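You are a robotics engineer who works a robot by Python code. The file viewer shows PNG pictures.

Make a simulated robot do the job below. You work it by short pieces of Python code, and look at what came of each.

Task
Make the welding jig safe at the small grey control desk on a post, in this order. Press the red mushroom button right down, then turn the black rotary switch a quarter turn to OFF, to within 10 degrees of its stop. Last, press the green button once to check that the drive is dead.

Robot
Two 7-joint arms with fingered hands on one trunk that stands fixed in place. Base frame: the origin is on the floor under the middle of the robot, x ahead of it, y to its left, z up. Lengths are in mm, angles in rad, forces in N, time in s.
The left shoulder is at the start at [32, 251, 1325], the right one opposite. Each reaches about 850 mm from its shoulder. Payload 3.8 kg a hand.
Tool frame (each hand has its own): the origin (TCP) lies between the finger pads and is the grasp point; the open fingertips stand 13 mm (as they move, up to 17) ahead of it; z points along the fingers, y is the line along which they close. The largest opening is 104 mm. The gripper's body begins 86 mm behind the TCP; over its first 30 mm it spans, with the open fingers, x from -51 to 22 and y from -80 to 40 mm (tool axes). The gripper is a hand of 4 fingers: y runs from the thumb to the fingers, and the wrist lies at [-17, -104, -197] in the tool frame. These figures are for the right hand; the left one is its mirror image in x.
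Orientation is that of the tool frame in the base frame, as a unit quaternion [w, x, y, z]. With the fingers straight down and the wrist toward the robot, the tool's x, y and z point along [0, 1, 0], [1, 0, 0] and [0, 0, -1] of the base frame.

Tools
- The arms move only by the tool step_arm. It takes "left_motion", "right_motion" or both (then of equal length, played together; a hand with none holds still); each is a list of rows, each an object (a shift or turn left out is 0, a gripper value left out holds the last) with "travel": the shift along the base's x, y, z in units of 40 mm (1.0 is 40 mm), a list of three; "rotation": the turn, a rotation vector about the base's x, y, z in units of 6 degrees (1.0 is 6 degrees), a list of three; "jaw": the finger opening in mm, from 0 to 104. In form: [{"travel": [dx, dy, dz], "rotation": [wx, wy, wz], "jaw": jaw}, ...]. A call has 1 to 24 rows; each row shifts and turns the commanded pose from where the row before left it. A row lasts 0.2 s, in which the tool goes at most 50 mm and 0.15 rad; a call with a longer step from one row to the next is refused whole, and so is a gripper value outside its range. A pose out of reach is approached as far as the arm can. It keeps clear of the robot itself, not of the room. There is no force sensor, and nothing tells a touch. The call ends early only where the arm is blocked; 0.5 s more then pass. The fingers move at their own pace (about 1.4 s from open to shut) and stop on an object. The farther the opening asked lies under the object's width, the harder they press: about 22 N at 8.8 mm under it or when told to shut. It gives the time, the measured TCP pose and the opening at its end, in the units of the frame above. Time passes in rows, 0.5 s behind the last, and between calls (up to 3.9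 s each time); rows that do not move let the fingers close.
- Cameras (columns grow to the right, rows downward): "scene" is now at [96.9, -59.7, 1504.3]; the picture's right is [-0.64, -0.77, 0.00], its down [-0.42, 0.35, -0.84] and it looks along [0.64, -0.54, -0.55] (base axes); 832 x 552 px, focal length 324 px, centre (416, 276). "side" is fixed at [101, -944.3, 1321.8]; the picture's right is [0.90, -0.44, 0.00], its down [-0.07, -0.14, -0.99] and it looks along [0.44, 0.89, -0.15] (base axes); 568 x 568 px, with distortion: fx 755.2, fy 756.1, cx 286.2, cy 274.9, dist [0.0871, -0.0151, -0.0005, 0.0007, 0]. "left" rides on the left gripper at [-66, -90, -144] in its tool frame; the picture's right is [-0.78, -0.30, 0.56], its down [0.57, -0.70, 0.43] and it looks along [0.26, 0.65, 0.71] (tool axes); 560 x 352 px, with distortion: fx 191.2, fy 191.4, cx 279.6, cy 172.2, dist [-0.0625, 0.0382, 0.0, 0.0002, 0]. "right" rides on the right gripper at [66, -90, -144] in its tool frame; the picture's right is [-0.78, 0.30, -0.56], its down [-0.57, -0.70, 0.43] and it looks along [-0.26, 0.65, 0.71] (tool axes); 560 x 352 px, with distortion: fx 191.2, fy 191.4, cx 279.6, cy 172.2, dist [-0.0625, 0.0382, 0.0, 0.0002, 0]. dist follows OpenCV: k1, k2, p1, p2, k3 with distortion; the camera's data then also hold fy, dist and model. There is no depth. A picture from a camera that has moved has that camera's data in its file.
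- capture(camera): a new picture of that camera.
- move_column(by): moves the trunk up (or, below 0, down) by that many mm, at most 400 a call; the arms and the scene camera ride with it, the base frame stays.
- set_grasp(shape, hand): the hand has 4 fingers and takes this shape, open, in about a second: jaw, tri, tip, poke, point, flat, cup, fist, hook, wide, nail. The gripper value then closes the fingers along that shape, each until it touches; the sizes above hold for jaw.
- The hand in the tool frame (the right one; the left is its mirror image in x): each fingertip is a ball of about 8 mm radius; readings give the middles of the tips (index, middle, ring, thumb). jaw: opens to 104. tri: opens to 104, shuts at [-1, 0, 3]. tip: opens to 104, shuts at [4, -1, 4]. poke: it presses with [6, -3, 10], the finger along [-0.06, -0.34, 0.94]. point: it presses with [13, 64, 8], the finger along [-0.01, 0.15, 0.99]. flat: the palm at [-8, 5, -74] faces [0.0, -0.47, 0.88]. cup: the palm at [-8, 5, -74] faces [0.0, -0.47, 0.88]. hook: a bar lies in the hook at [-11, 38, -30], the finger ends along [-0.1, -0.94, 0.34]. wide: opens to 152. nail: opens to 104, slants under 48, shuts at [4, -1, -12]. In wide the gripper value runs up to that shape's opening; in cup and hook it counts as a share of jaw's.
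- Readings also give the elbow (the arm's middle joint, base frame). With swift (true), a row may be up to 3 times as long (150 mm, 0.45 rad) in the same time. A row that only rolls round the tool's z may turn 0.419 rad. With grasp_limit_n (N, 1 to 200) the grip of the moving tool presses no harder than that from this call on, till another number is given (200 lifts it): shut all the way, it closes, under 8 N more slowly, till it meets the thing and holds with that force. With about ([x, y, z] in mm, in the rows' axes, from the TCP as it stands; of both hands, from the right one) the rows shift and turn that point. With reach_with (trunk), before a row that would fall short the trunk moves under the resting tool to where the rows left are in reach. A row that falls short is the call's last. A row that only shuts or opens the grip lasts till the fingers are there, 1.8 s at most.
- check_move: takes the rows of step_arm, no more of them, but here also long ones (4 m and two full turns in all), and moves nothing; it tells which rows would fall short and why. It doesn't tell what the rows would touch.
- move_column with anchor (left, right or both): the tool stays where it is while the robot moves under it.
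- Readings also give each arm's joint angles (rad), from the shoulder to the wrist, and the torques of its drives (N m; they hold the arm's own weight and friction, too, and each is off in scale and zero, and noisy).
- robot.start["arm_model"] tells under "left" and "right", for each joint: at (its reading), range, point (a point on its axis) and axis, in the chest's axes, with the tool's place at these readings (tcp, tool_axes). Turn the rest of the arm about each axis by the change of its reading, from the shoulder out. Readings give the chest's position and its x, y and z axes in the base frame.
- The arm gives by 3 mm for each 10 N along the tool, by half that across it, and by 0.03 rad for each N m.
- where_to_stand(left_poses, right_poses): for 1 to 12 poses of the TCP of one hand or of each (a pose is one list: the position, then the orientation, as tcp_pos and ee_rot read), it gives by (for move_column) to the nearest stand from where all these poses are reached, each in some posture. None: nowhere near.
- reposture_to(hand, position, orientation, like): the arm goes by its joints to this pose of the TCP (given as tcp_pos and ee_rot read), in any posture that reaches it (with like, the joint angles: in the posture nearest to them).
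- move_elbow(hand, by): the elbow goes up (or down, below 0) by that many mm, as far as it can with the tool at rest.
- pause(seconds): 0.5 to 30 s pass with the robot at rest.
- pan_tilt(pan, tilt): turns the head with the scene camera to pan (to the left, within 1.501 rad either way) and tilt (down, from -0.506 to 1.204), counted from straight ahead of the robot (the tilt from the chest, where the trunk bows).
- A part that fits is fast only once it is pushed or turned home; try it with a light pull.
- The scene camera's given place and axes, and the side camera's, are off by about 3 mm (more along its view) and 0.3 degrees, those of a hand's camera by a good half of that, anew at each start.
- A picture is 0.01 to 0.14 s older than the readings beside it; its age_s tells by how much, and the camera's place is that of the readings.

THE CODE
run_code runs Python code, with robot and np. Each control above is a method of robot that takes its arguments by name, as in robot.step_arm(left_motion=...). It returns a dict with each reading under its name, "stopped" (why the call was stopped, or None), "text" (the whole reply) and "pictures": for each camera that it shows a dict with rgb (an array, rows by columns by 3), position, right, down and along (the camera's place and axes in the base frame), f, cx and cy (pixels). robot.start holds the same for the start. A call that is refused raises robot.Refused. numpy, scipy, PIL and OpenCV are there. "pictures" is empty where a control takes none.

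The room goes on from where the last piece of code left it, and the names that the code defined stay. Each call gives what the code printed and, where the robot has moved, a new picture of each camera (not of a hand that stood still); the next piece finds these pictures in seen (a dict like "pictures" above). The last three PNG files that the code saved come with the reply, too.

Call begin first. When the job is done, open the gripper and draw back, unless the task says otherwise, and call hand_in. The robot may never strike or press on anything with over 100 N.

Request:
begin()

```text
The code runs in /workdir/runs/start0.
clock: 0.0
left_tcp_pos: [427.5, -66.1, 1376.5]
left_ee_rot: [-0.001, 0.708, 0.706, 0.0]
left_width: 103.8
left_shape: jaw
left_fingertips: [[-12.1, 58.5, 3.2], [11.5, 59.8, 4.5], [35.4, 60.0, -0.2], [0.2, -59.6, 0.9]]
left_joint angles: [1.92, -0.014, -1.1, 1.557, 1.197, -2.014, 1.407]
left_joint torques: [13.97, 2.12, 6.04, -0.8, -0.76, 0.3, 0.31]
left_elbow: [330.5, 220.1, 1436.7]
right_tcp_pos: [347.3, -486.4, 1346.6]
right_ee_rot: [0.0, 0.707, 0.707, -0.001]
right_width: 103.9
right_shape: jaw
right_fingertips: [[12.7, 59.5, 3.1], [-11.5, 60.2, 4.3], [-35.6, 59.5, -0.8], [-0.2, -60.0, 0.5]]
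right_joint angles: [0.209, 1.492, 0.686, 1.967, 1.588, -1.798, 0.354]
right_joint torques: [5.88, 13.24, 5.39, -1.17, -0.19, 0.69, 0.05]
right_elbow: [56.7, -573.5, 1319.0]
trunk travel left (down, up): [-475.0, 281.0]
chest position: [14.9, -2.7, 1324.4]
chest axes: [[0.9995, 0.0001, -0.0331], [0.0, 1.0, 0.0018], [0.0331, -0.0018, 0.9995]]
head pan, tilt: [-0.695, 0.576]
at 0 s; pictures: scene, right, left, side
```

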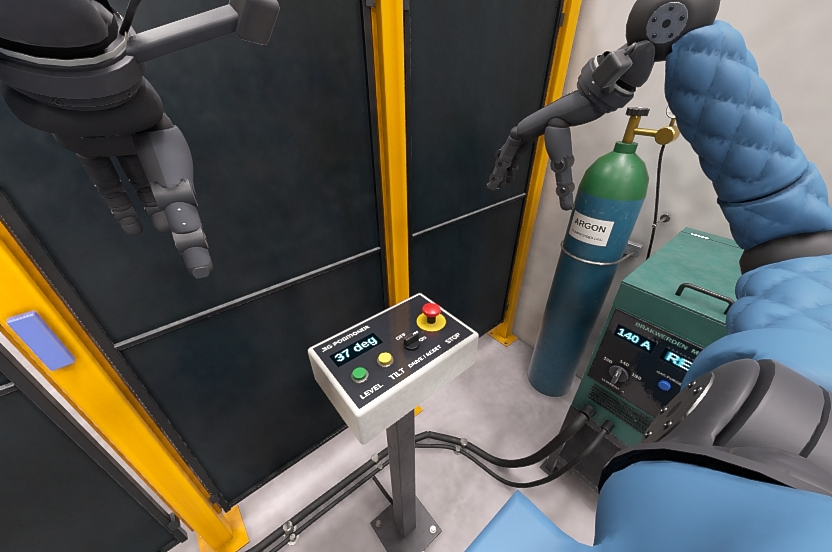

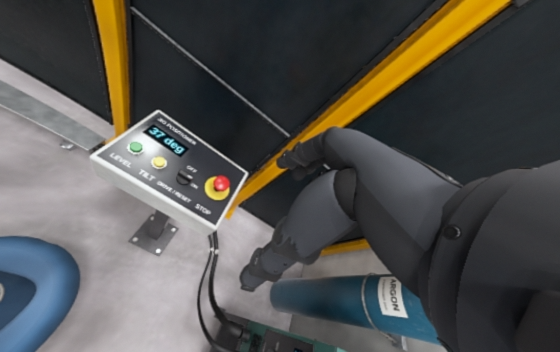

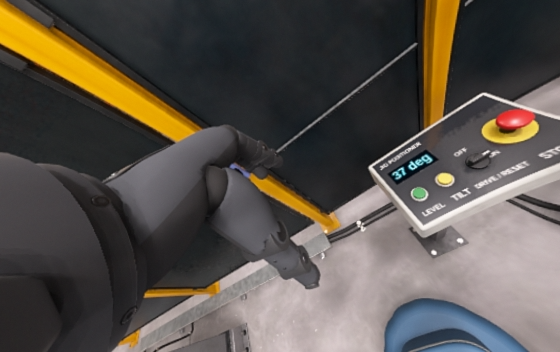

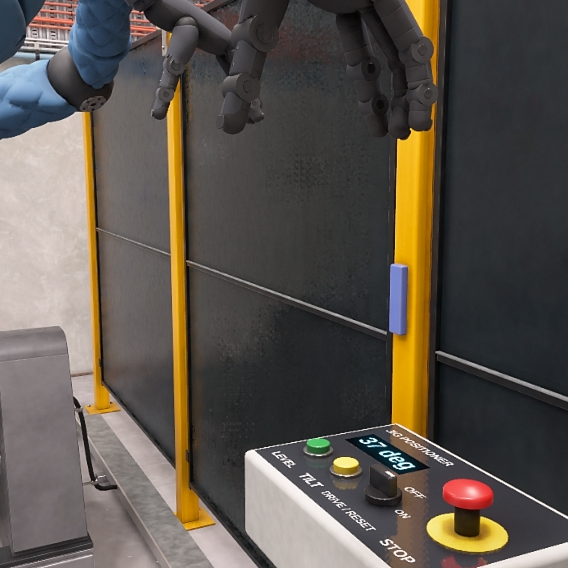

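```python
import cv2, numpy as np
from PIL import Image
st=robot.start
print(st.keys())
for k,v in st['pictures'].items():
    print(k,{a:(b if a!='rgb' else b.shape) for a,b in v.items()})
print(st['arm_model'])
def crop(p,x0,y0,x1,y1,s,name):
    im=p['rgb'][y0:y1,x0:x1]
    im=cv2.resize(im,None,fx=s,fy=s,interpolation=cv2.INTER_CUBIC)
    Image.fromarray(im).save(name)
P0=st['pictures']
crop(P0['scene'],300,280,490,450,6,'a.png')
crop(P0['side'],240,410,568,568,4,'b.png')
crop(P0['left'],360,80,560,240,6,'c.png')
```

```text
dict_keys(['stopped', 'text', 'clock', 'left_tcp_pos', 'left_ee_rot', 'left_width', 'left_shape', 'left_fingertips', 'left_joint angles', 'left_joint torques', 'left_elbow', 'right_tcp_pos', 'right_ee_rot', 'right_width', 'right_shape', 'right_fingertips', 'right_joint angles', 'right_joint torques', 'right_elbow', 'trunk travel left (down, up)', 'chest position', 'chest axes', 'head pan, tilt', 'pictures', 'arm_model'])
scene {'position': array([  96.9,  -59.7, 1504.3]), 'right': array([-6.396e-01, -7.687e-01,  1.000e-04]), 'down': array([-0.4211,  0.3502, -0.8367]), 'along': array([ 0.6431, -0.5352, -0.5477]), 'f': 323.8, 'cx': 416.0, 'cy': 276.0, 'age_s': 0.018, 'rgb': (552, 832, 3)}
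right {'position': array([ 256.1, -421.4, 1490.4]), 'right': array([ 0.2988, -0.7756,  0.556 ]), 'down': array([-0.701 , -0.5737, -0.4236]), 'along': array([ 0.6476, -0.2632, -0.7151]), 'f': 191.2, 'cx': 279.6, 'cy': 172.2, 'fy': 191.4, 'dist': array([-0.0625,  0.0382,  0.    ,  0.0002,  0.    ]), 'model': 'radial', 'age_s': 0.026, 'rgb': (352, 560, 3)}
left {'position': array([ 338.7, -130. , 1521.1]), 'right': array([-0.2969, -0.7749, -0.5581]), 'down': array([-0.7022,  0.5732, -0.4223]), 'along': array([ 0.647 ,  0.2665, -0.7143]), 'f': 191.2, 'cx': 279.6, 'cy': 172.2, 'fy': 191.4, 'dist': array([-0.0625,  0.0382,  0.    ,  0.0002,  0.    ]), 'model': 'radial', 'age_s': 0.045, 'rgb': (352, 560, 3)}
side {'position': array([ 101. , -944.3, 1321.8]), 'right': array([ 0.8972, -0.4416,  0.    ]), 'down': array([-0.0671, -0.1363, -0.9884]), 'along': array([ 0.4365,  0.8868, -0.152 ]), 'f': 755.2, 'cx': 286.2, 'cy': 274.9, 'fy': 756.1, 'dist': array([ 0.0871, -0.0151, -0.0005,  0.0007,  0.    ]), 'model': 'radial', 'age_s': 0.016, 'rgb': (568, 568, 3)}
{'left': {'at': [1.91951, -0.01466, -1.09973, 1.55701, 1.19817, -2.01411, 1.40743], 'range': [[-1.15192, 2.96706], [-0.40143, 2.56563], [-2.56563, 2.56563], [0.03491, 2.51327], [-2.86234, 2.86234], [-2.00713, 2.00713], [-3.00197, 3.00197]], 'point': [[16.9, 184.0, 0.4], [16.9, 253.1, 0.3], [107.7, 251.7, 33.6], [314.6, 222.2, 123.7], [327.7, 137.4, 174.4], [296.2, -42.8, 261.1], [330.8, -42.9, 218.3]], 'axis': [[-0.0001, -1.0, 0.0018], [-0.3438, 0.0017, 0.939], [-0.9389, 0.014, -0.3438], [0.3001, -0.4554, -0.8382], [0.1554, 0.8903, -0.4281], [-0.7673, -0.1642, -0.6199], [-0.6287, 0.0019, 0.7776]], 'slides': [False, False, False, False, False, False, False], 'tcp': [407.3, -60.1, 68.3], 'tool_axes': [[0.0, 1.0, -0.0024], [0.9994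, 0.0001, 0.0341], [0.0341, -0.0024, -0.9994]]}, 'right': {'at': [0.20892, 1.49278, 0.68591, 1.96681, 1.58877, -1.79699, 0.3543], 'range': [[-1.15192, 2.96706], [-0.40143, 2.56563], [-2.56563, 2.56563], [0.03491, 2.51327], [-2.86234, 2.86234], [-2.00713, 2.00713], [-3.00197, 3.00197]], 'point': [[16.9, -179.2, 1.1], [16.9, -248.2, 1.2], [18.4, -344.7, -6.0], [40.6, -571.1, 0.3], [102.4, -566.5, 78.4], [217.6, -497.6, 229.8], [252.2, -497.7, 187.1]], 'axis': [[-0.0001, -1.0, 0.0018], [-0.9778, -0.0003, -0.2096], [0.0163, -0.9971, -0.0743], [-0.7811, -0.0591, 0.6216], [0.5696, 0.3404, 0.7481], [0.2698, -0.9372, 0.221], [0.6288, -0.0023, -0.7776]], 'slides': [False, False, False, False, False, False, False], 'tcp': [328.8, -481.4, 36.9], 'tool_axes': [[0.0, 1.0, -0.003], [0.9994, 0.0001, 0.0342], [0.0342, -0.003, -0.9994]]}}
at 0 s; pictures: a.png, b.png, c.png
```

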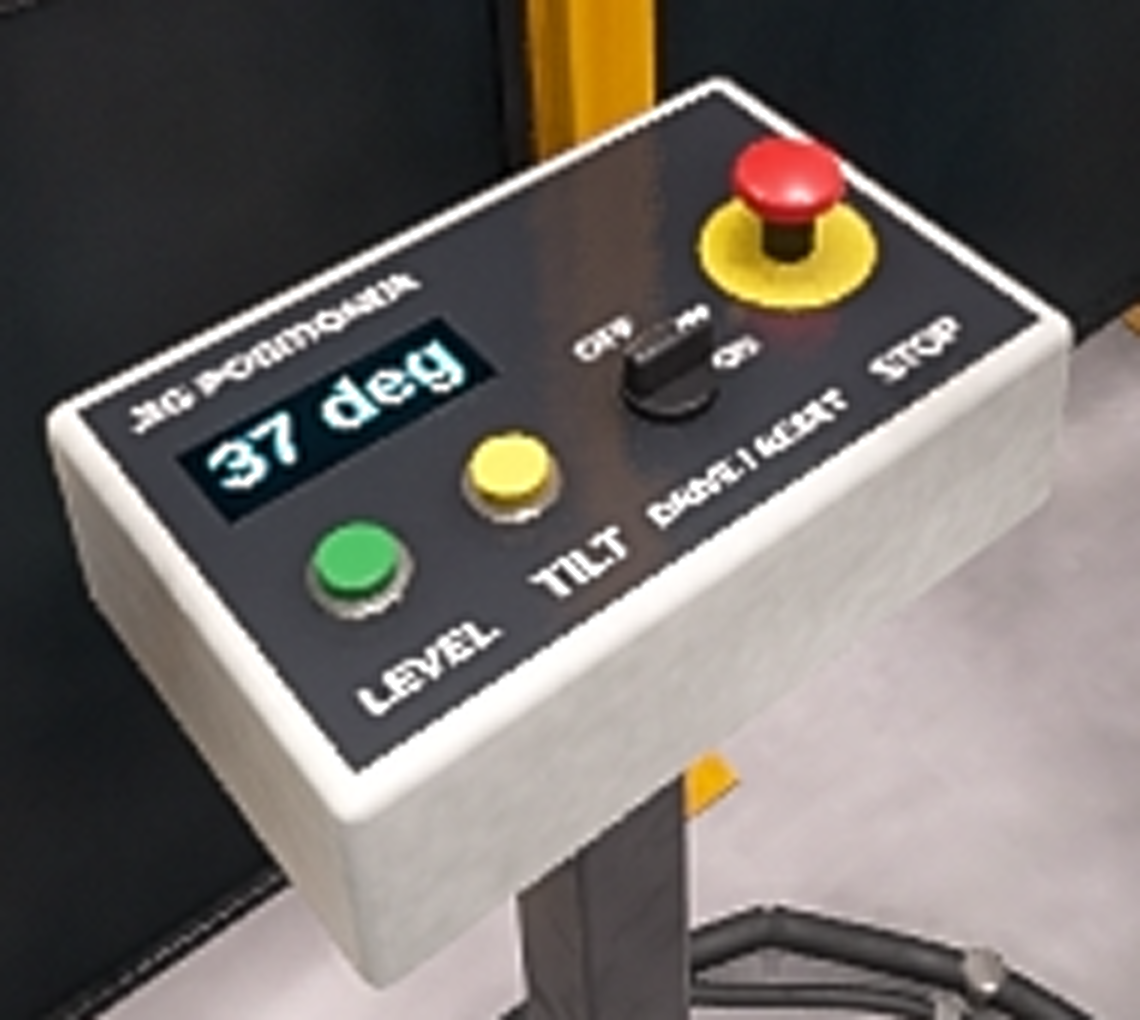

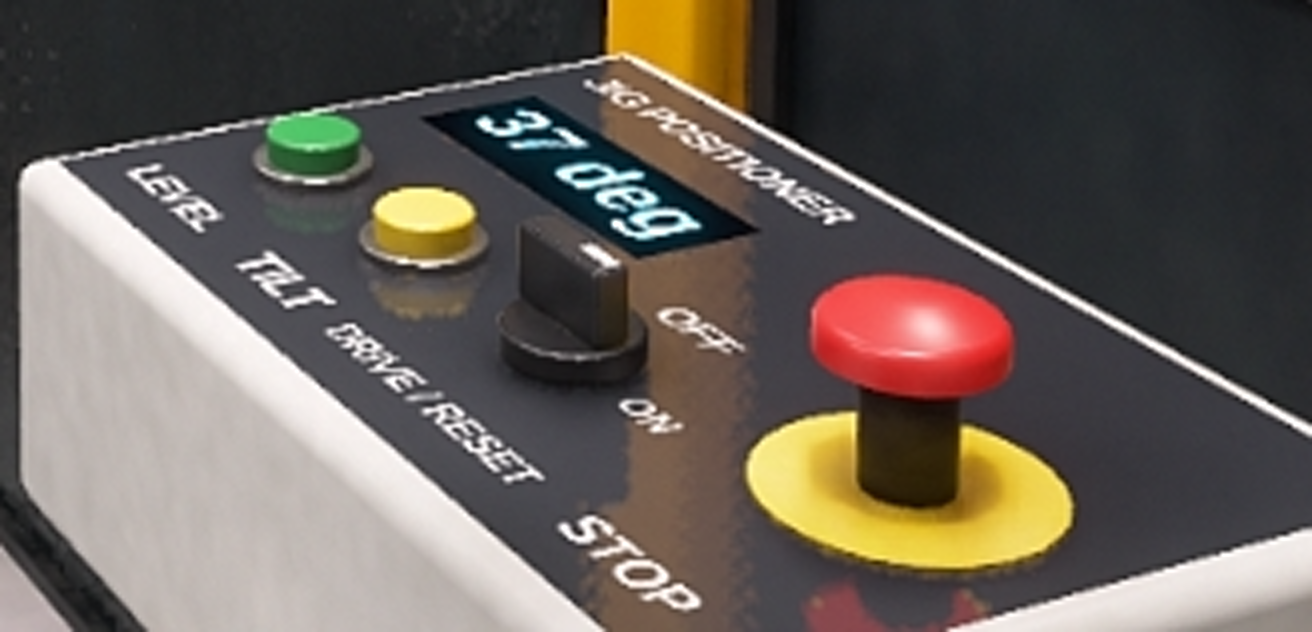

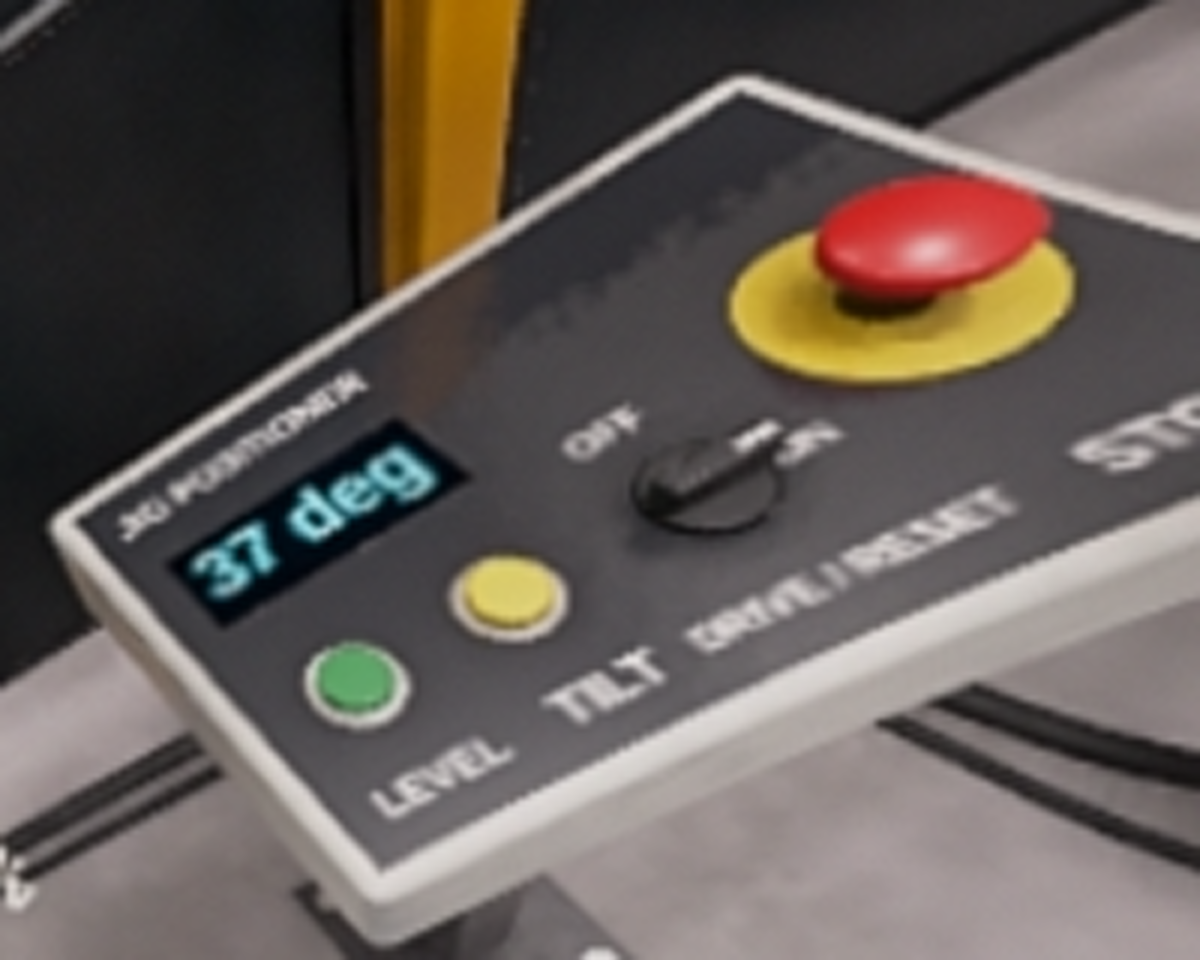

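```python
from scipy.spatial.transform import Rotation as Rot
from scipy.optimize import least_squares
def K(p): return np.array([[p['f'],0,p['cx']],[0,p.get('fy',p['f']),p['cy']],[0,0,1.]])
def ray(p,uv):
    d=np.array(p.get('dist',np.zeros(5)),float)
    n=cv2.undistortPointsIter(np.array([[uv]],float),K(p),d,None,None,(3,100,1e-9))[0,0]
    v=n[0]*p['right']+n[1]*p['down']+p['along']
    return np.array(p['position'],float),v/np.linalg.norm(v)
def proj(p,X):
    X=np.atleast_2d(X)-p['position']
    c=np.stack([X@p['right'],X@p['down'],X@p['along']],1)
    uv,_=cv2.projectPoints(c,np.zeros(3),np.zeros(3),K(p),np.array(p.get('dist',np.zeros(5)),float))
    return uv[:,0]
def tri(obs):
    A=np.zeros((3,3));b=np.zeros(3)
    for p,uv in obs:
        o,v=ray(p,uv);M=np.eye(3)-np.outer(v,v);A+=M;b+=M@o
    X=np.linalg.solve(A,b)
    return X,[np.round(proj(p,X)[0]-uv,1).tolist() for p,uv in obs]
def un(x0,y0,s): return lambda u,v:(x0+(u+.5)/s-.5,y0+(v+.5)/s-.5)
a=un(300,280,6);b=un(240,410,4);c=un(360,80,6)
F={'green':[a(355,555),b(313,130),c(355,677)],
'yellow':[a(510,461),b(424,205),c(512,590)],
'red':[a(790,172),b(912,312),c(935,225)],
'ydisc':[a(788,250),b(910,488),c(900,300)],
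'mark':[a(692,318),b(598,256),c(757,436)],
'cFL':[a(357,772),b(58,162),c(385,872)],
'cBL':[a(76,410),b(622,57),c(75,520)],
'dispBR':[a(442,318),b(762,231),c(400,420)],
'dispFR':[a(497,374),b(640,258),c(472,478)],
'dispFL':[a(231,524),b(421,118),c(220,628)],
'dispBL':[a(176,457),b(530,96),c(168,563)],
}
X={}
for k,v in F.items():
    X[k],e=tri(list(zip([P0['scene'],P0['side'],P0['left']],v)))
    print(k,X[k].round(1),e)
print(tri([(P0['scene'],a(718,90)),(P0['left'],c(742,92))]))
crop(P0['right'],80,100,260,240,6,'a.png')
```

```text
green [ 488.3 -239.9 1011.4] [[-1.4, 0.6], [1.2, -0.4], [1.6, 0.2]]
yellow [ 487.9 -300.1 1012.4] [[-1.2, 0.7], [1.0, -0.5], [1.7, -0.1]]
red [ 518.5 -452.9 1039.6] [[-0.9, 0.1], [0.7, 0.1], [2.2, -0.1]]
ydisc [ 517.6 -453.6 1000.1] [[-0.5, 0.4], [-0.2, 0.1], [1.2, -0.6]]
mark [ 488.2 -379.4 1029.5] [[-1.1, 0.6], [1.4, -0.6], [2.2, 0.1]]
cFL [ 427.6 -202.6  999.8] [[-1.3, 1.1], [1.3, -0.6], [1.6, 0.1]]
cBL [ 616.5 -202.2 1000.1] [[-1.3, 0.3], [0.9, -0.4], [1.2, 0.1]]
dispBR [ 573.5 -327.7  999.7] [[-1.3, 0.3], [0.1, 0.2], [1.5, -0.3]]
dispFR [ 536.3 -327.   999.3] [[-1.3, 0.4], [0.8, -0.2], [1.6, -0.1]]
dispFL [ 535.9 -218.5  999.6] [[-2.0, 0.5], [1.2, -0.4], [1.9, 0.2]]
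dispBL [ 572.9 -219.2 1000.7] [[-1.2, 0.3], [1.3, -0.6], [1.2, 0.4]]
(array([ 621.34401886, -504.41301818,  993.84691721]), [[-0.8, 0.6], [1.6, -0.9]])
at 0 s; pictures: a.png
```

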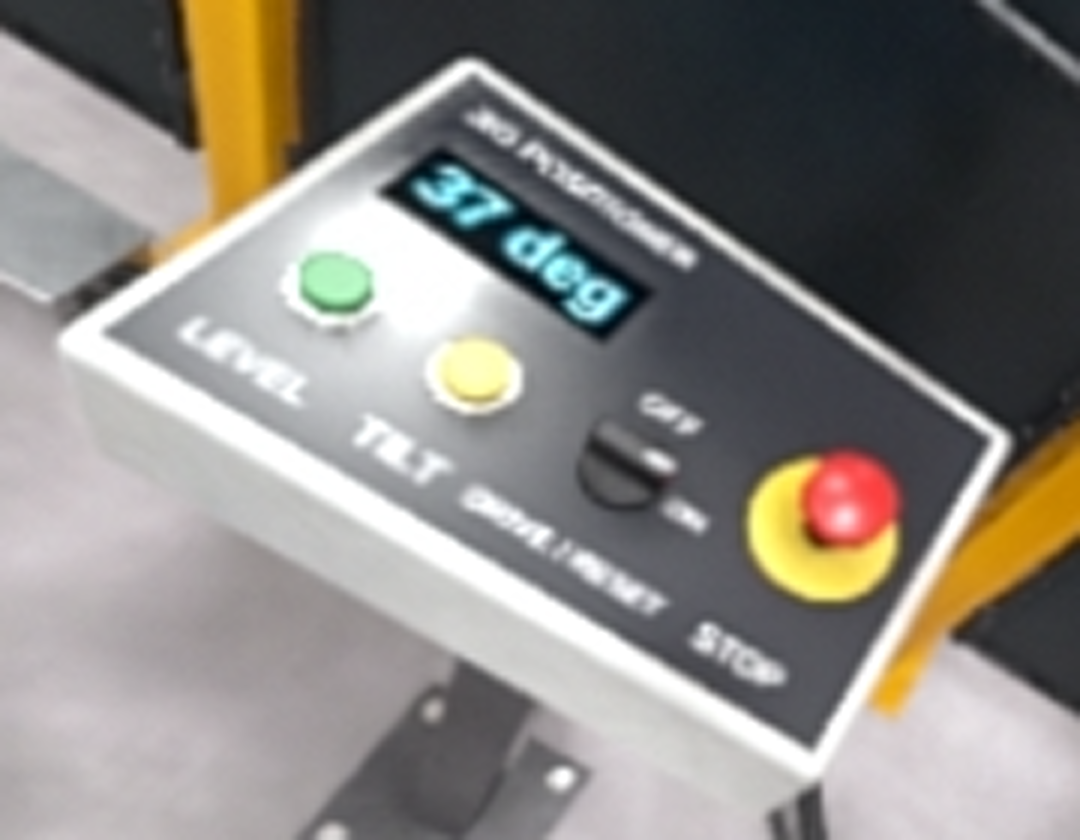

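```python
d=un(80,100,6)
G={'green':d(337,280),'yellow':d(476,368),'red':d(851,495),'ydisc':d(824,528),'mark':d(659,461),'cFL':d(100,335),'cBL':d(470,73),'dispBR':d(655,293),'dispFR':d(610,342),'dispFL':d(381,193),'dispBL':d(440,147)}
for k,v in F.items():
    X[k],e=tri(list(zip([P0['scene'],P0['side'],P0['left'],P0['right']],v+[G[k]])))
    print(k,X[k].round(1),e, tri([(P0['left'],v[2]),(P0['right'],G[k])])[0].round(1), tri([(P0['side'],v[1]),(P0['right'],G[k])])[0].round(1))
def onz(p,uv,z):
    o,v=ray(p,uv);return o+v*(z-o[2])/v[2]
for nm,uv in dict(t1=b(518,222),t2=b(553,213),t3=b(628,261),t4=b(592,270)).items():
    print(nm,onz(P0['side'],uv,1029.5).round(1))
print(onz(P0['side'],b(500,330),1007),onz(P0['side'],b(648,330),1007))
def quat(R):
    q=Rot.from_matrix(R).as_quat();return [q[3],q[0],q[1],q[2]]
def mat(q): return Rot.from_quat([q[1],q[2],q[3],q[0]]).as_matrix()
R0=np.array([[0,1,0],[1,0,0],[0,0,-1.]]).T
def Rz(deg): return Rot.from_euler('z',deg,degrees=True).as_matrix()
for ang in [-90,-45,0,45,90,135]:
    print(ang,robot.where_to_stand(right_poses=[[488,-370,1020]+quat(Rz(ang)@R0)])['text'])
```

```text
green [ 486.9 -239.4 1011.6] [[-1.2, 1.1], [-0.1, -0.5], [1.9, 0.8], [1.6, -0.7]] [ 488.3 -237.5 1007.9] [ 485.7 -238.4 1010.3]
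yellow [ 486.6 -299.3 1012.6] [[-1.1, 1.2], [-0.5, -0.7], [1.9, 0.5], [1.6, -0.7]] [ 487.4 -297.6 1009.5] [ 485.8 -298.  1010.7]
red [ 517.4 -451.6 1039.6] [[-1.0, 0.6], [-1.2, -0.3], [2.0, 0.6], [1.4, -0.3]] [ 517.4 -449.8 1039.5] [ 517.7 -450.  1037.6]
ydisc [ 516.8 -452.2 1000.3] [[-0.7, 0.7], [-1.9, -0.6], [0.9, 0.0], [1.2, -0.1]] [ 515.6 -449.9 1001.7] [ 518.1 -450.5  997.8]
mark [ 487.1 -378.7 1029.6] [[-1.0, 1.0], [-0.0, -0.6], [2.4, 0.6], [1.3, -0.7]] [ 488.4 -377.8 1026.4] [ 486.1 -377.8 1028.1]
cFL [ 426.2 -202.  1000.3] [[-1.2, 1.6], [-0.0, -1.0], [1.8, 0.7], [2.1, -0.6]] [ 426.8 -199.8  997.3] [ 425.3 -200.1  998.1]
cBL [ 614.6 -201.2 1000.6] [[-1.5, 0.9], [-0.9, -0.8], [1.2, 0.7], [1.9, -0.3]] [ 614.6 -198.9 1000.4] [ 615.5 -197.8  997.2]
dispBR [ 572.2 -326.8  999.8] [[-1.4, 0.8], [-1.4, -0.0], [1.6, 0.2], [1.3, -0.4]] [ 573.4 -324.9  996.6] [ 572.3 -325.4  998.1]
dispFR [ 535.7 -326.5  999.4] [[-1.3, 0.7], [0.1, -0.4], [1.7, 0.2], [0.7, -0.2]] [ 537.8 -325.2  995.9] [ 535.6 -325.6  998.3]
dispFL [ 535.  -218.1  999.7] [[-1.9, 0.9], [0.4, -0.5], [2.0, 0.5], [1.0, -0.3]] [ 538.3 -215.5  994.5] [ 534.2 -217.1  998.5]
dispBL [ 571.4 -218.5 1000.9] [[-1.2, 0.9], [-0.1, -0.8], [1.3, 0.9], [1.6, -0.5]] [ 572.6 -216.7  999.1] [ 570.8 -216.6  998.7]
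t1 [ 480.  -355.1 1029.5]
t2 [ 490.6 -354.2 1029.5]
t3 [ 491.  -385.3 1029.5]
t4 [ 480.6 -385.9 1029.5]
[ 470.90226881 -362.01155407 1007.        ] [ 502.73320387 -377.11479962 1007.        ]
-90 by: 0.0
-45 by: 0.0
0 by: 0.0
45 by: 0.0
90 by: -200.0
135 by: -300.0
at 0 s; pictures: scene, side
```

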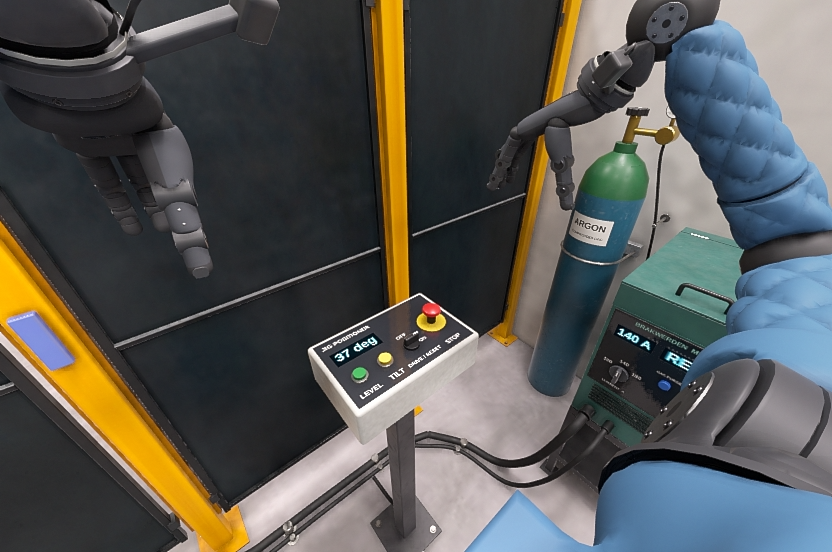

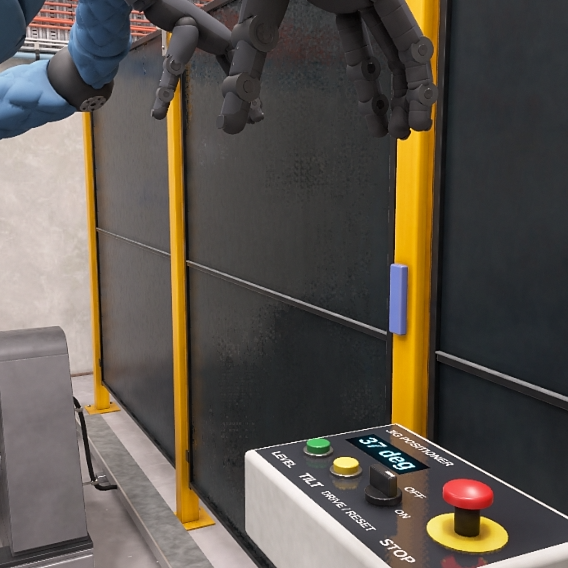

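```python
r=robot.set_grasp(shape='poke',hand='right')
print(r['text'])
# fence: blue box and yellow post
print(tri([(P0['scene'],(22,316)),(P0['side'],(398,266))]))
print(onz(P0['scene'],(225,512),100),onz(P0['scene'],(505,335),0),onz(P0['scene'],(228,540),0),onz(P0['scene'],(550,385),0))
```

```text
clock: 1.6
left_tcp_pos: [427.3, -66.3, 1376.3]
left_ee_rot: [-0.001, 0.708, 0.706, 0.0]
left_width: 103.8
left_shape: jaw
left_fingertips: [[-12.1, 58.5, 3.2], [11.5, 59.8, 4.5], [35.4, 60.0, -0.2], [0.2, -59.6, 0.9]]
left_joint angles: [1.92, -0.016, -1.1, 1.555, 1.199, -2.014, 1.407]
left_joint torques: [13.73, 2.62, 6.23, -0.53, -0.79, 0.27, 0.33]
left_elbow: [334.9, 220.3, 1437.8]
right_tcp_pos: [347.2, -486.5, 1346.5]
right_ee_rot: [-0.001, 0.707, 0.707, 0.0]
right_width: 0.0
right_shape: poke
right_fingertips: [[6.8, -2.3, 2.3], [-10.8, -2.7, -41.1], [-30.0, -6.2, -48.6], [16.9, 1.7, -35.0]]
right_joint angles: [0.209, 1.492, 0.686, 1.965, 1.59, -1.798, 0.354]
right_joint torques: [6.07, 13.38, 5.07, -1.24, -0.21, 0.69, 0.07]
right_elbow: [56.7, -573.5, 1319.0]
trunk travel left (down, up): [-475.0, 281.0]
chest position: [14.8, -2.7, 1324.4]
chest axes: [[0.9995, 0.0001, -0.033], [0.0, 1.0, 0.0018], [0.033, -0.0018, 0.9995]]
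head pan, tilt: [-0.695, 0.576]
(array([ 891.17077217,  197.41597542, 1126.86034819]), [[-0.0, -0.1], [-0.1, 0.2]])
[962.42549152 150.74757967 100.        ] [  936.08011833 -1526.49960843     0.        ] [917.73454159 180.79982655   0.        ] [  526.17345002 -1393.69890191     0.        ]
at 2 s; pictures: scene, right, side
```

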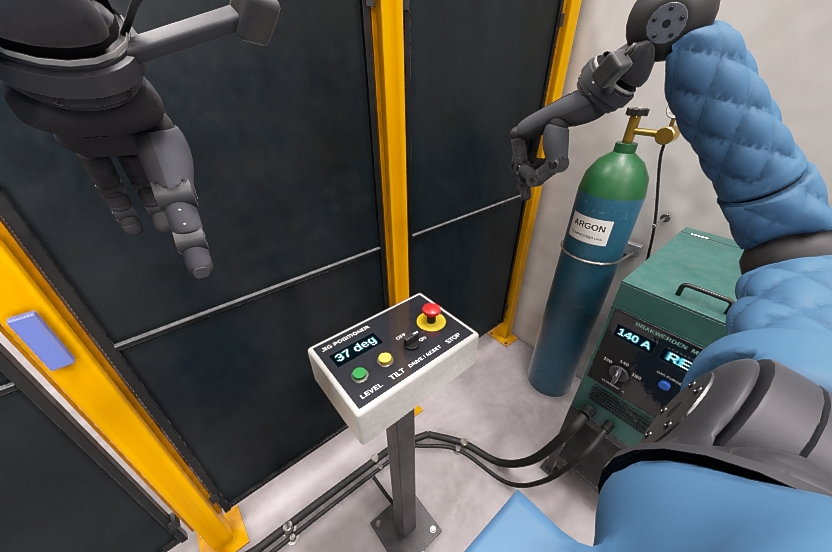

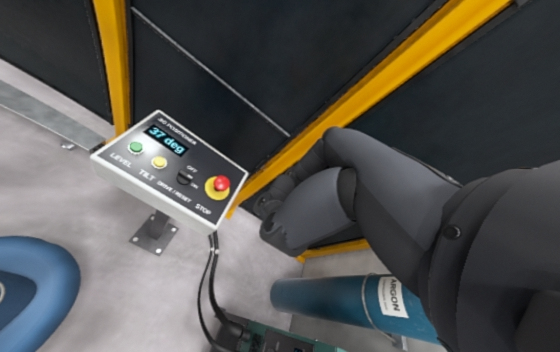

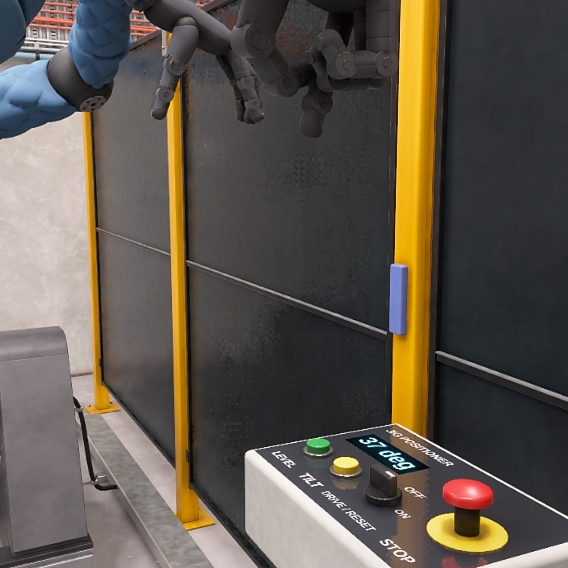

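```python
last=r
def pose(r=None):
    r=r or last
    return np.array(r['right_tcp_pos'],float),mat(r['right_ee_rot'])
def show(r):
    p,R=pose(r)
    tips=np.array(r['right_fingertips'])@R.T+p
    print('stopped',r['stopped'],'tcp',p,'q',r['right_ee_rot'],'w',r['right_width'])
    print(' tips',tips.round(1).tolist())
    print(' tips(tool)',r['right_fingertips'])
    print(' j',r['right_joint angles'],'tq',r['right_joint torques'],'elbow',r['right_elbow'],'chest',r['chest position'])
def rows_to(p1,R1,step=25,rstep=0.1,jaw=None,frm=None):
    p,R=frm or pose()
    dp=np.array(p1)-p; rv=Rot.from_matrix(R1@R.T).as_rotvec()
    n=int(max(1,np.ceil(np.linalg.norm(dp)/step),np.ceil(np.linalg.norm(rv)/rstep)))
    row={'travel':(dp/n/40).tolist(),'rotation':(np.degrees(rv)/n/6).tolist()}
    if jaw is not None: row['jaw']=jaw
    return [dict(row) for _ in range(n)]
def go(rows,**kw):
    global last
    last=robot.step_arm(right_motion=rows,**kw); show(last); return last
def Ry(deg): return Rot.from_euler('y',deg,degrees=True).as_matrix()
Rp=Ry(-15)@R0
print(Rp@np.array([-0.06,-0.34,0.94]))
tip=np.array([6.8,-2.3,2.3])
red=np.array([517.4,-451,1039.5])
pt=red+[0,0,68]-Rp@tip
rows=rows_to(pt,Rp)
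print(len(rows),robot.check_move(right_motion=rows+[{'travel':[0,0,-2]}])['text'])
```

```text
[-0.08512488 -0.06       -0.99596875]
12 every row is in reach
right fingertips at the last pose, as now bent (base frame): [[516.0, -449.0, 1030.0], [504.0, -467.0, 1071.0], [498.0, -486.0, 1077.0], [510.0, -439.0, 1065.0]]
at 2 s; pictures: scene, side
```

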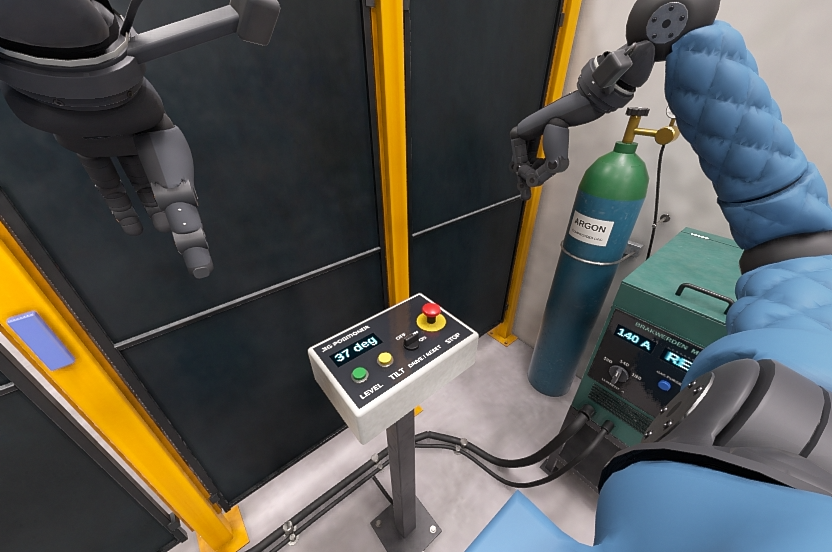

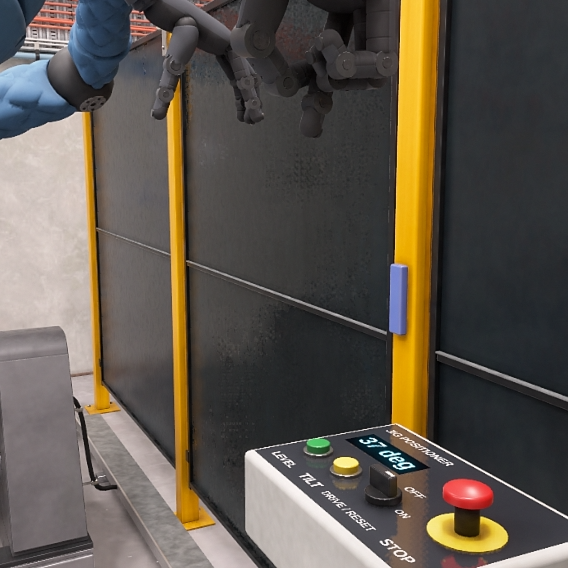

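```python
go(rows)
```

```text
stopped None tcp [ 516.4 -457.6 1112.5] q [0.091, 0.701, 0.701, 0.091] w 0.0
 tips [[517.8, -450.5, 1109.6], [501.5, -469.0, 1156.3], [496.1, -487.7, 1163.1], [502.3, -450.7, 1149.3]]
 tips(tool) [[7.1, 0.6, 3.2], [-11.4, -3.2, -46.1], [-30.1, -6.7, -54.1], [6.9, -4.2, -39.2]]
 j [0.201, 1.136, -0.002, 1.934, 0.901, -1.026, 0.384] tq [9.35, 12.0, 7.47, 2.16, -0.26, 0.74, 0.06] elbow [84.5, -543.4, 1197.0] chest [15.0, -2.1, 1324.2]
at 5 s; pictures: scene, right, side
```

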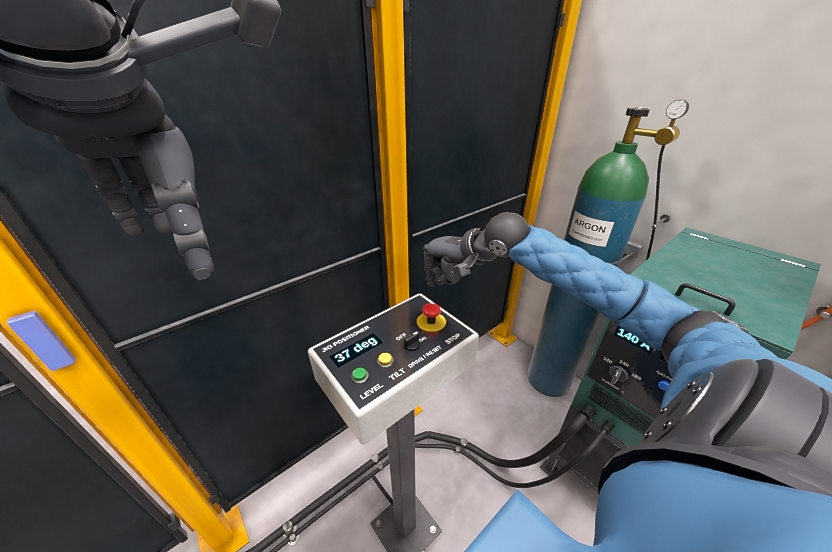

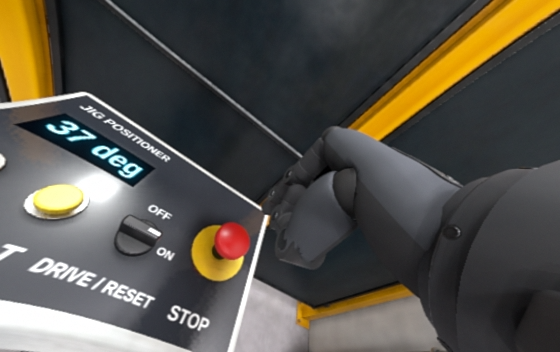

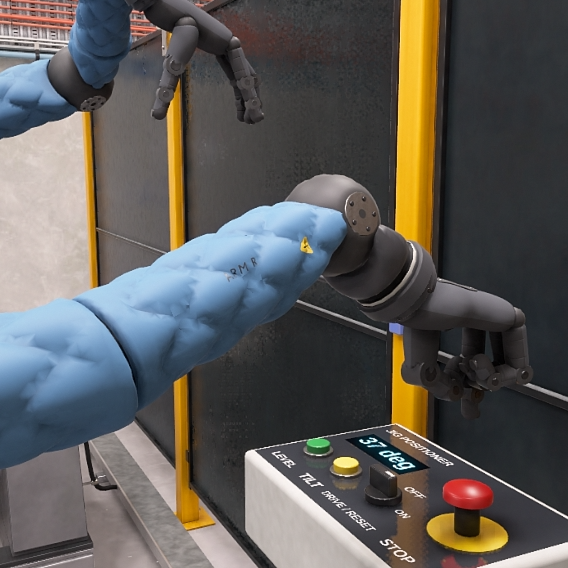

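```python
P1=dict(seen)
crop(P1['right'],10,150,310,330,4,'a.png')
crop(P1['side'],380,330,568,568,4,'b.png')
p,R=pose()
tp=p+R@np.array(last['right_fingertips'][0])
print(proj(P1['side'],tp),proj(P1['scene'],tp),proj(P1['right'],tp))
for k in ['red','ydisc','mark','yellow']: print(k,(proj(P1['right'],X[k])[0]-[10,150]+.5)*4-.5)
```

```text
[[468.17418753 408.65973794]] [[430.58110448 283.91674858]] [[271.18791366 206.18575511]]
red [904.32958036 349.21579403]
ydisc [844.42336197 401.81160674]
mark [587.77474926 322.55208094]
yellow [220.14651389 180.86142966]
at 5 s; pictures: a.png, b.png
```

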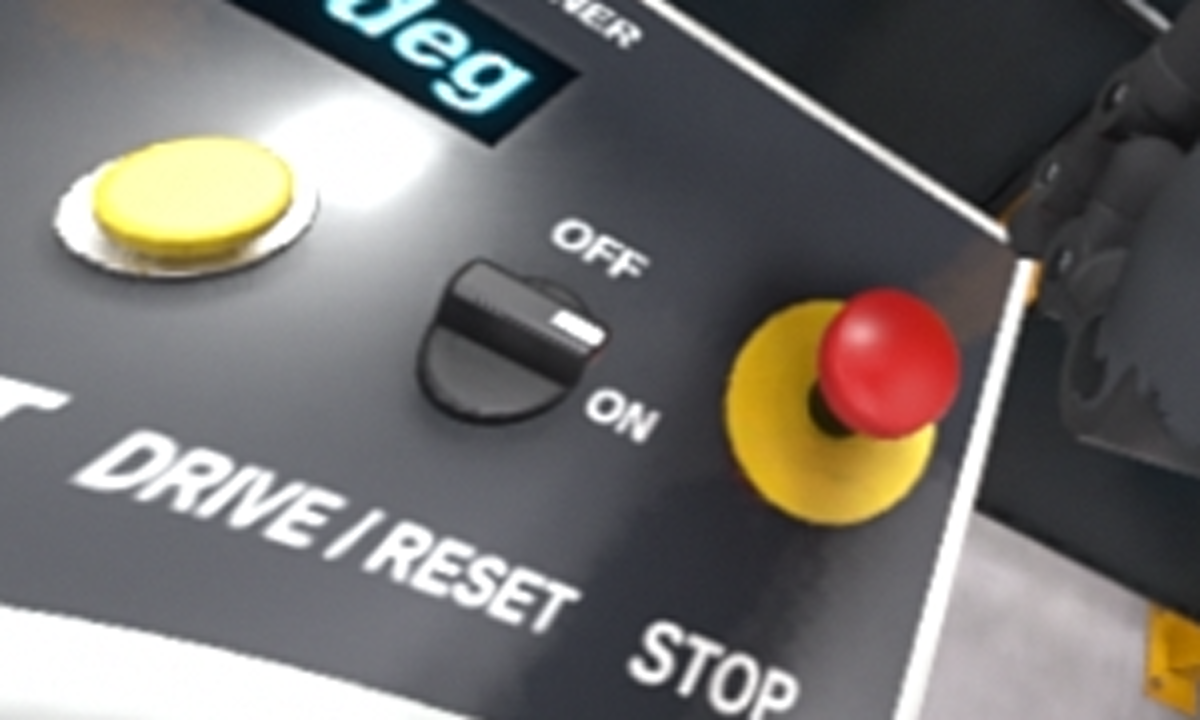

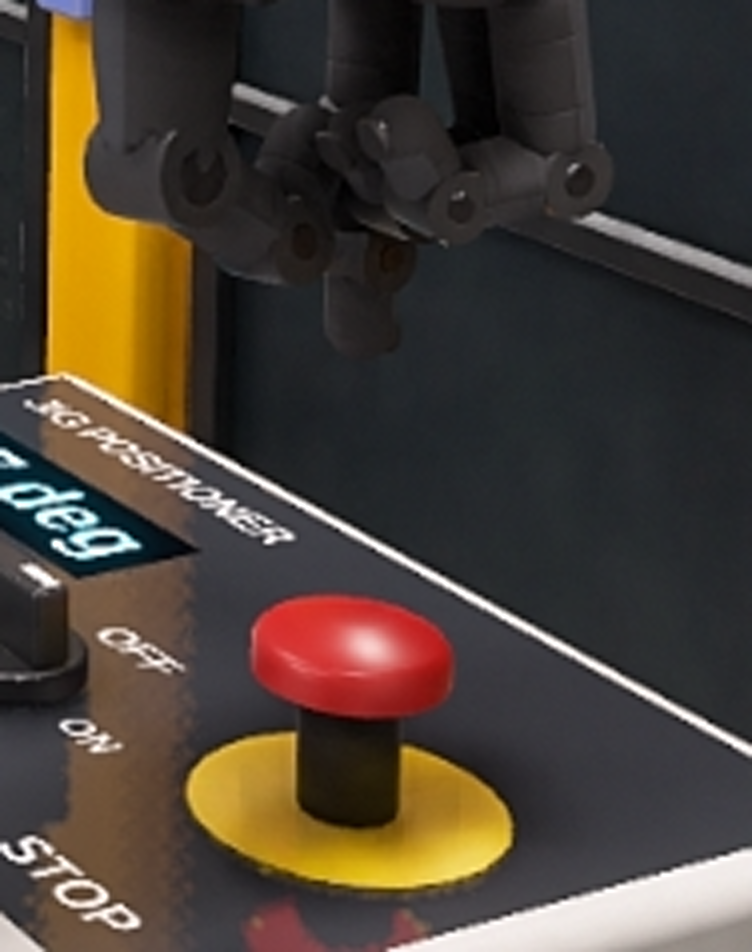

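```python
e=un(10,150,4)
H={'yellow':e(194,188),'red':e(893,358),'ydisc':e(832,412),'mark':e(578,328),'dispBR':e(581,73),'dispFR':e(493,148)}
for k in H:
    print(k,tri([(P0['right'],G[k]),(P1['right'],H[k])])[0].round(1),tri([(P0['side'],F[k][1]),(P1['right'],H[k])])[0].round(1), tri([(P0['left'],F[k][2]),(P0['side'],F[k][1]),(P0['right'],G[k]),(P1['right'],H[k])]))
red=np.array([516.5,-450,1040.])
tip=np.array(last['right_fingertips'][0])
go(rows_to(red+[0,0,8+8]-Rp@tip,Rp,step=15))
```

```text
yellow [ 483.4 -297.7 1011.9] [ 485.7 -298.  1011. ] (array([ 486.56212261, -297.50228658, 1010.53973096]), [[1.0, 1.4], [-1.4, 0.5], [0.8, -0.7], [4.1, -1.7]])
red [ 513.2 -449.1 1040.5] [ 516.9 -451.1 1037.8] (array([ 517.64054525, -450.60412377, 1037.82722365]), [[0.8, 1.5], [-1.8, 1.2], [0.9, -0.3], [1.4, -2.1]])
ydisc [ 512.1 -449.4 1002.8] [ 516.2 -451.8  998.2] (array([ 516.63452585, -451.28035872,  998.39006026]), [[0.1, 0.9], [-2.9, 1.1], [0.7, 0.1], [1.7, -2.2]])
mark [ 487.6 -377.1 1022.8] [ 486.5 -378.  1028.4] (array([ 487.39582595, -377.55327434, 1027.72284874]), [[1.3, 1.3], [-0.4, 0.7], [0.8, -0.7], [1.0, -1.4]])
dispBR [ 562.4 -327.6 1010. ] [ 574.1 -324.9  997.9] (array([ 573.49314587, -324.89059382,  997.69228897]), [[0.4, 0.7], [-1.6, 1.0], [0.9, -0.7], [0.7, -0.2]])
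dispFR [ 536.9 -324.1  993.2] [ 534.7 -325.6  998.1] (array([ 536.31143958, -324.94934   ,  997.34406341]), [[0.7, 0.8], [-0.4, 0.8], [0.1, -0.3], [1.7, -1.5]])
stopped None tcp [ 515.7 -456.7 1057.8] q [0.095, 0.7, 0.702, 0.09] w 0.0
 tips [[517.1, -449.6, 1054.8], [500.7, -467.8, 1101.6], [495.3, -486.5, 1108.5], [501.5, -449.6, 1094.5]]
 tips(tool) [[7.1, 0.6, 3.2], [-11.4, -3.2, -46.1], [-30.1, -6.7, -54.1], [6.9, -4.2, -39.2]]
 j [0.106, 1.07, -0.019, 1.902, 0.805, -0.922, 0.372] tq [8.15, 11.56, 7.36, 3.4, -0.32, 0.85, 0.03] elbow [75.6, -534.8, 1171.0] chest [15.1, -2.2, 1324.2]
at 6 s; pictures: scene, right, side
```

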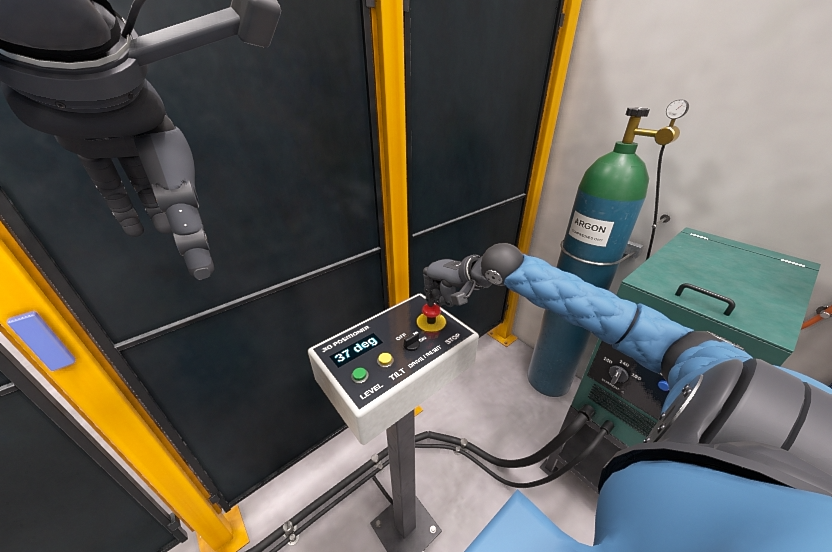

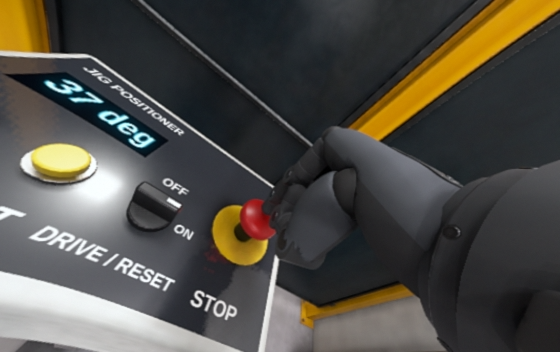

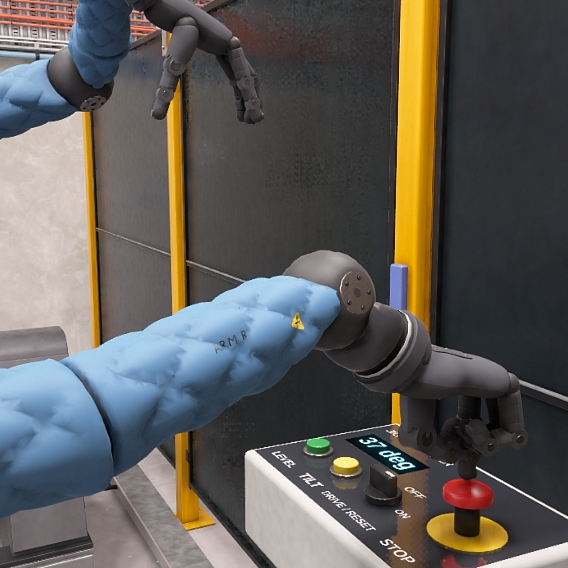

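```python
P2=dict(seen)
def dz(v,n): return [{'travel':[0,0,v/n/40]} for _ in range(n)]
go(dz(-16,4))
s=robot.capture(camera='side')['pictures']['side']
def sbs(ps,box,s,name):
    x0,y0,x1,y1=box
    Image.fromarray(np.hstack([cv2.resize(p['rgb'][y0:y1,x0:x1],None,fx=s,fy=s,interpolation=cv2.INTER_CUBIC) for p in ps])).save(name)
sbs([P2['side'],s],(415,430,525,560),6,'a.png')
```

```text
stopped None tcp [ 516.8 -454.9 1047. ] q [0.096, 0.699, 0.702, 0.094] w 0.0
 tips [[518.2, -447.8, 1044.1], [501.5, -466.2, 1090.6], [496.0, -484.9, 1097.5], [502.3, -447.9, 1083.6]]
 tips(tool) [[7.1, 0.6, 3.2], [-11.4, -3.2, -46.1], [-30.1, -6.7, -54.1], [6.9, -4.2, -39.2]]
 j [0.094, 1.051, -0.026, 1.885, 0.785, -0.89, 0.365] tq [4.97, 11.54, 4.97, 1.59, -0.34, -0.32, -0.1] elbow [71.3, -531.0, 1164.1] chest [15.0, -2.4, 1325.7]
at 8 s; pictures: scene, right, side, a.png
```

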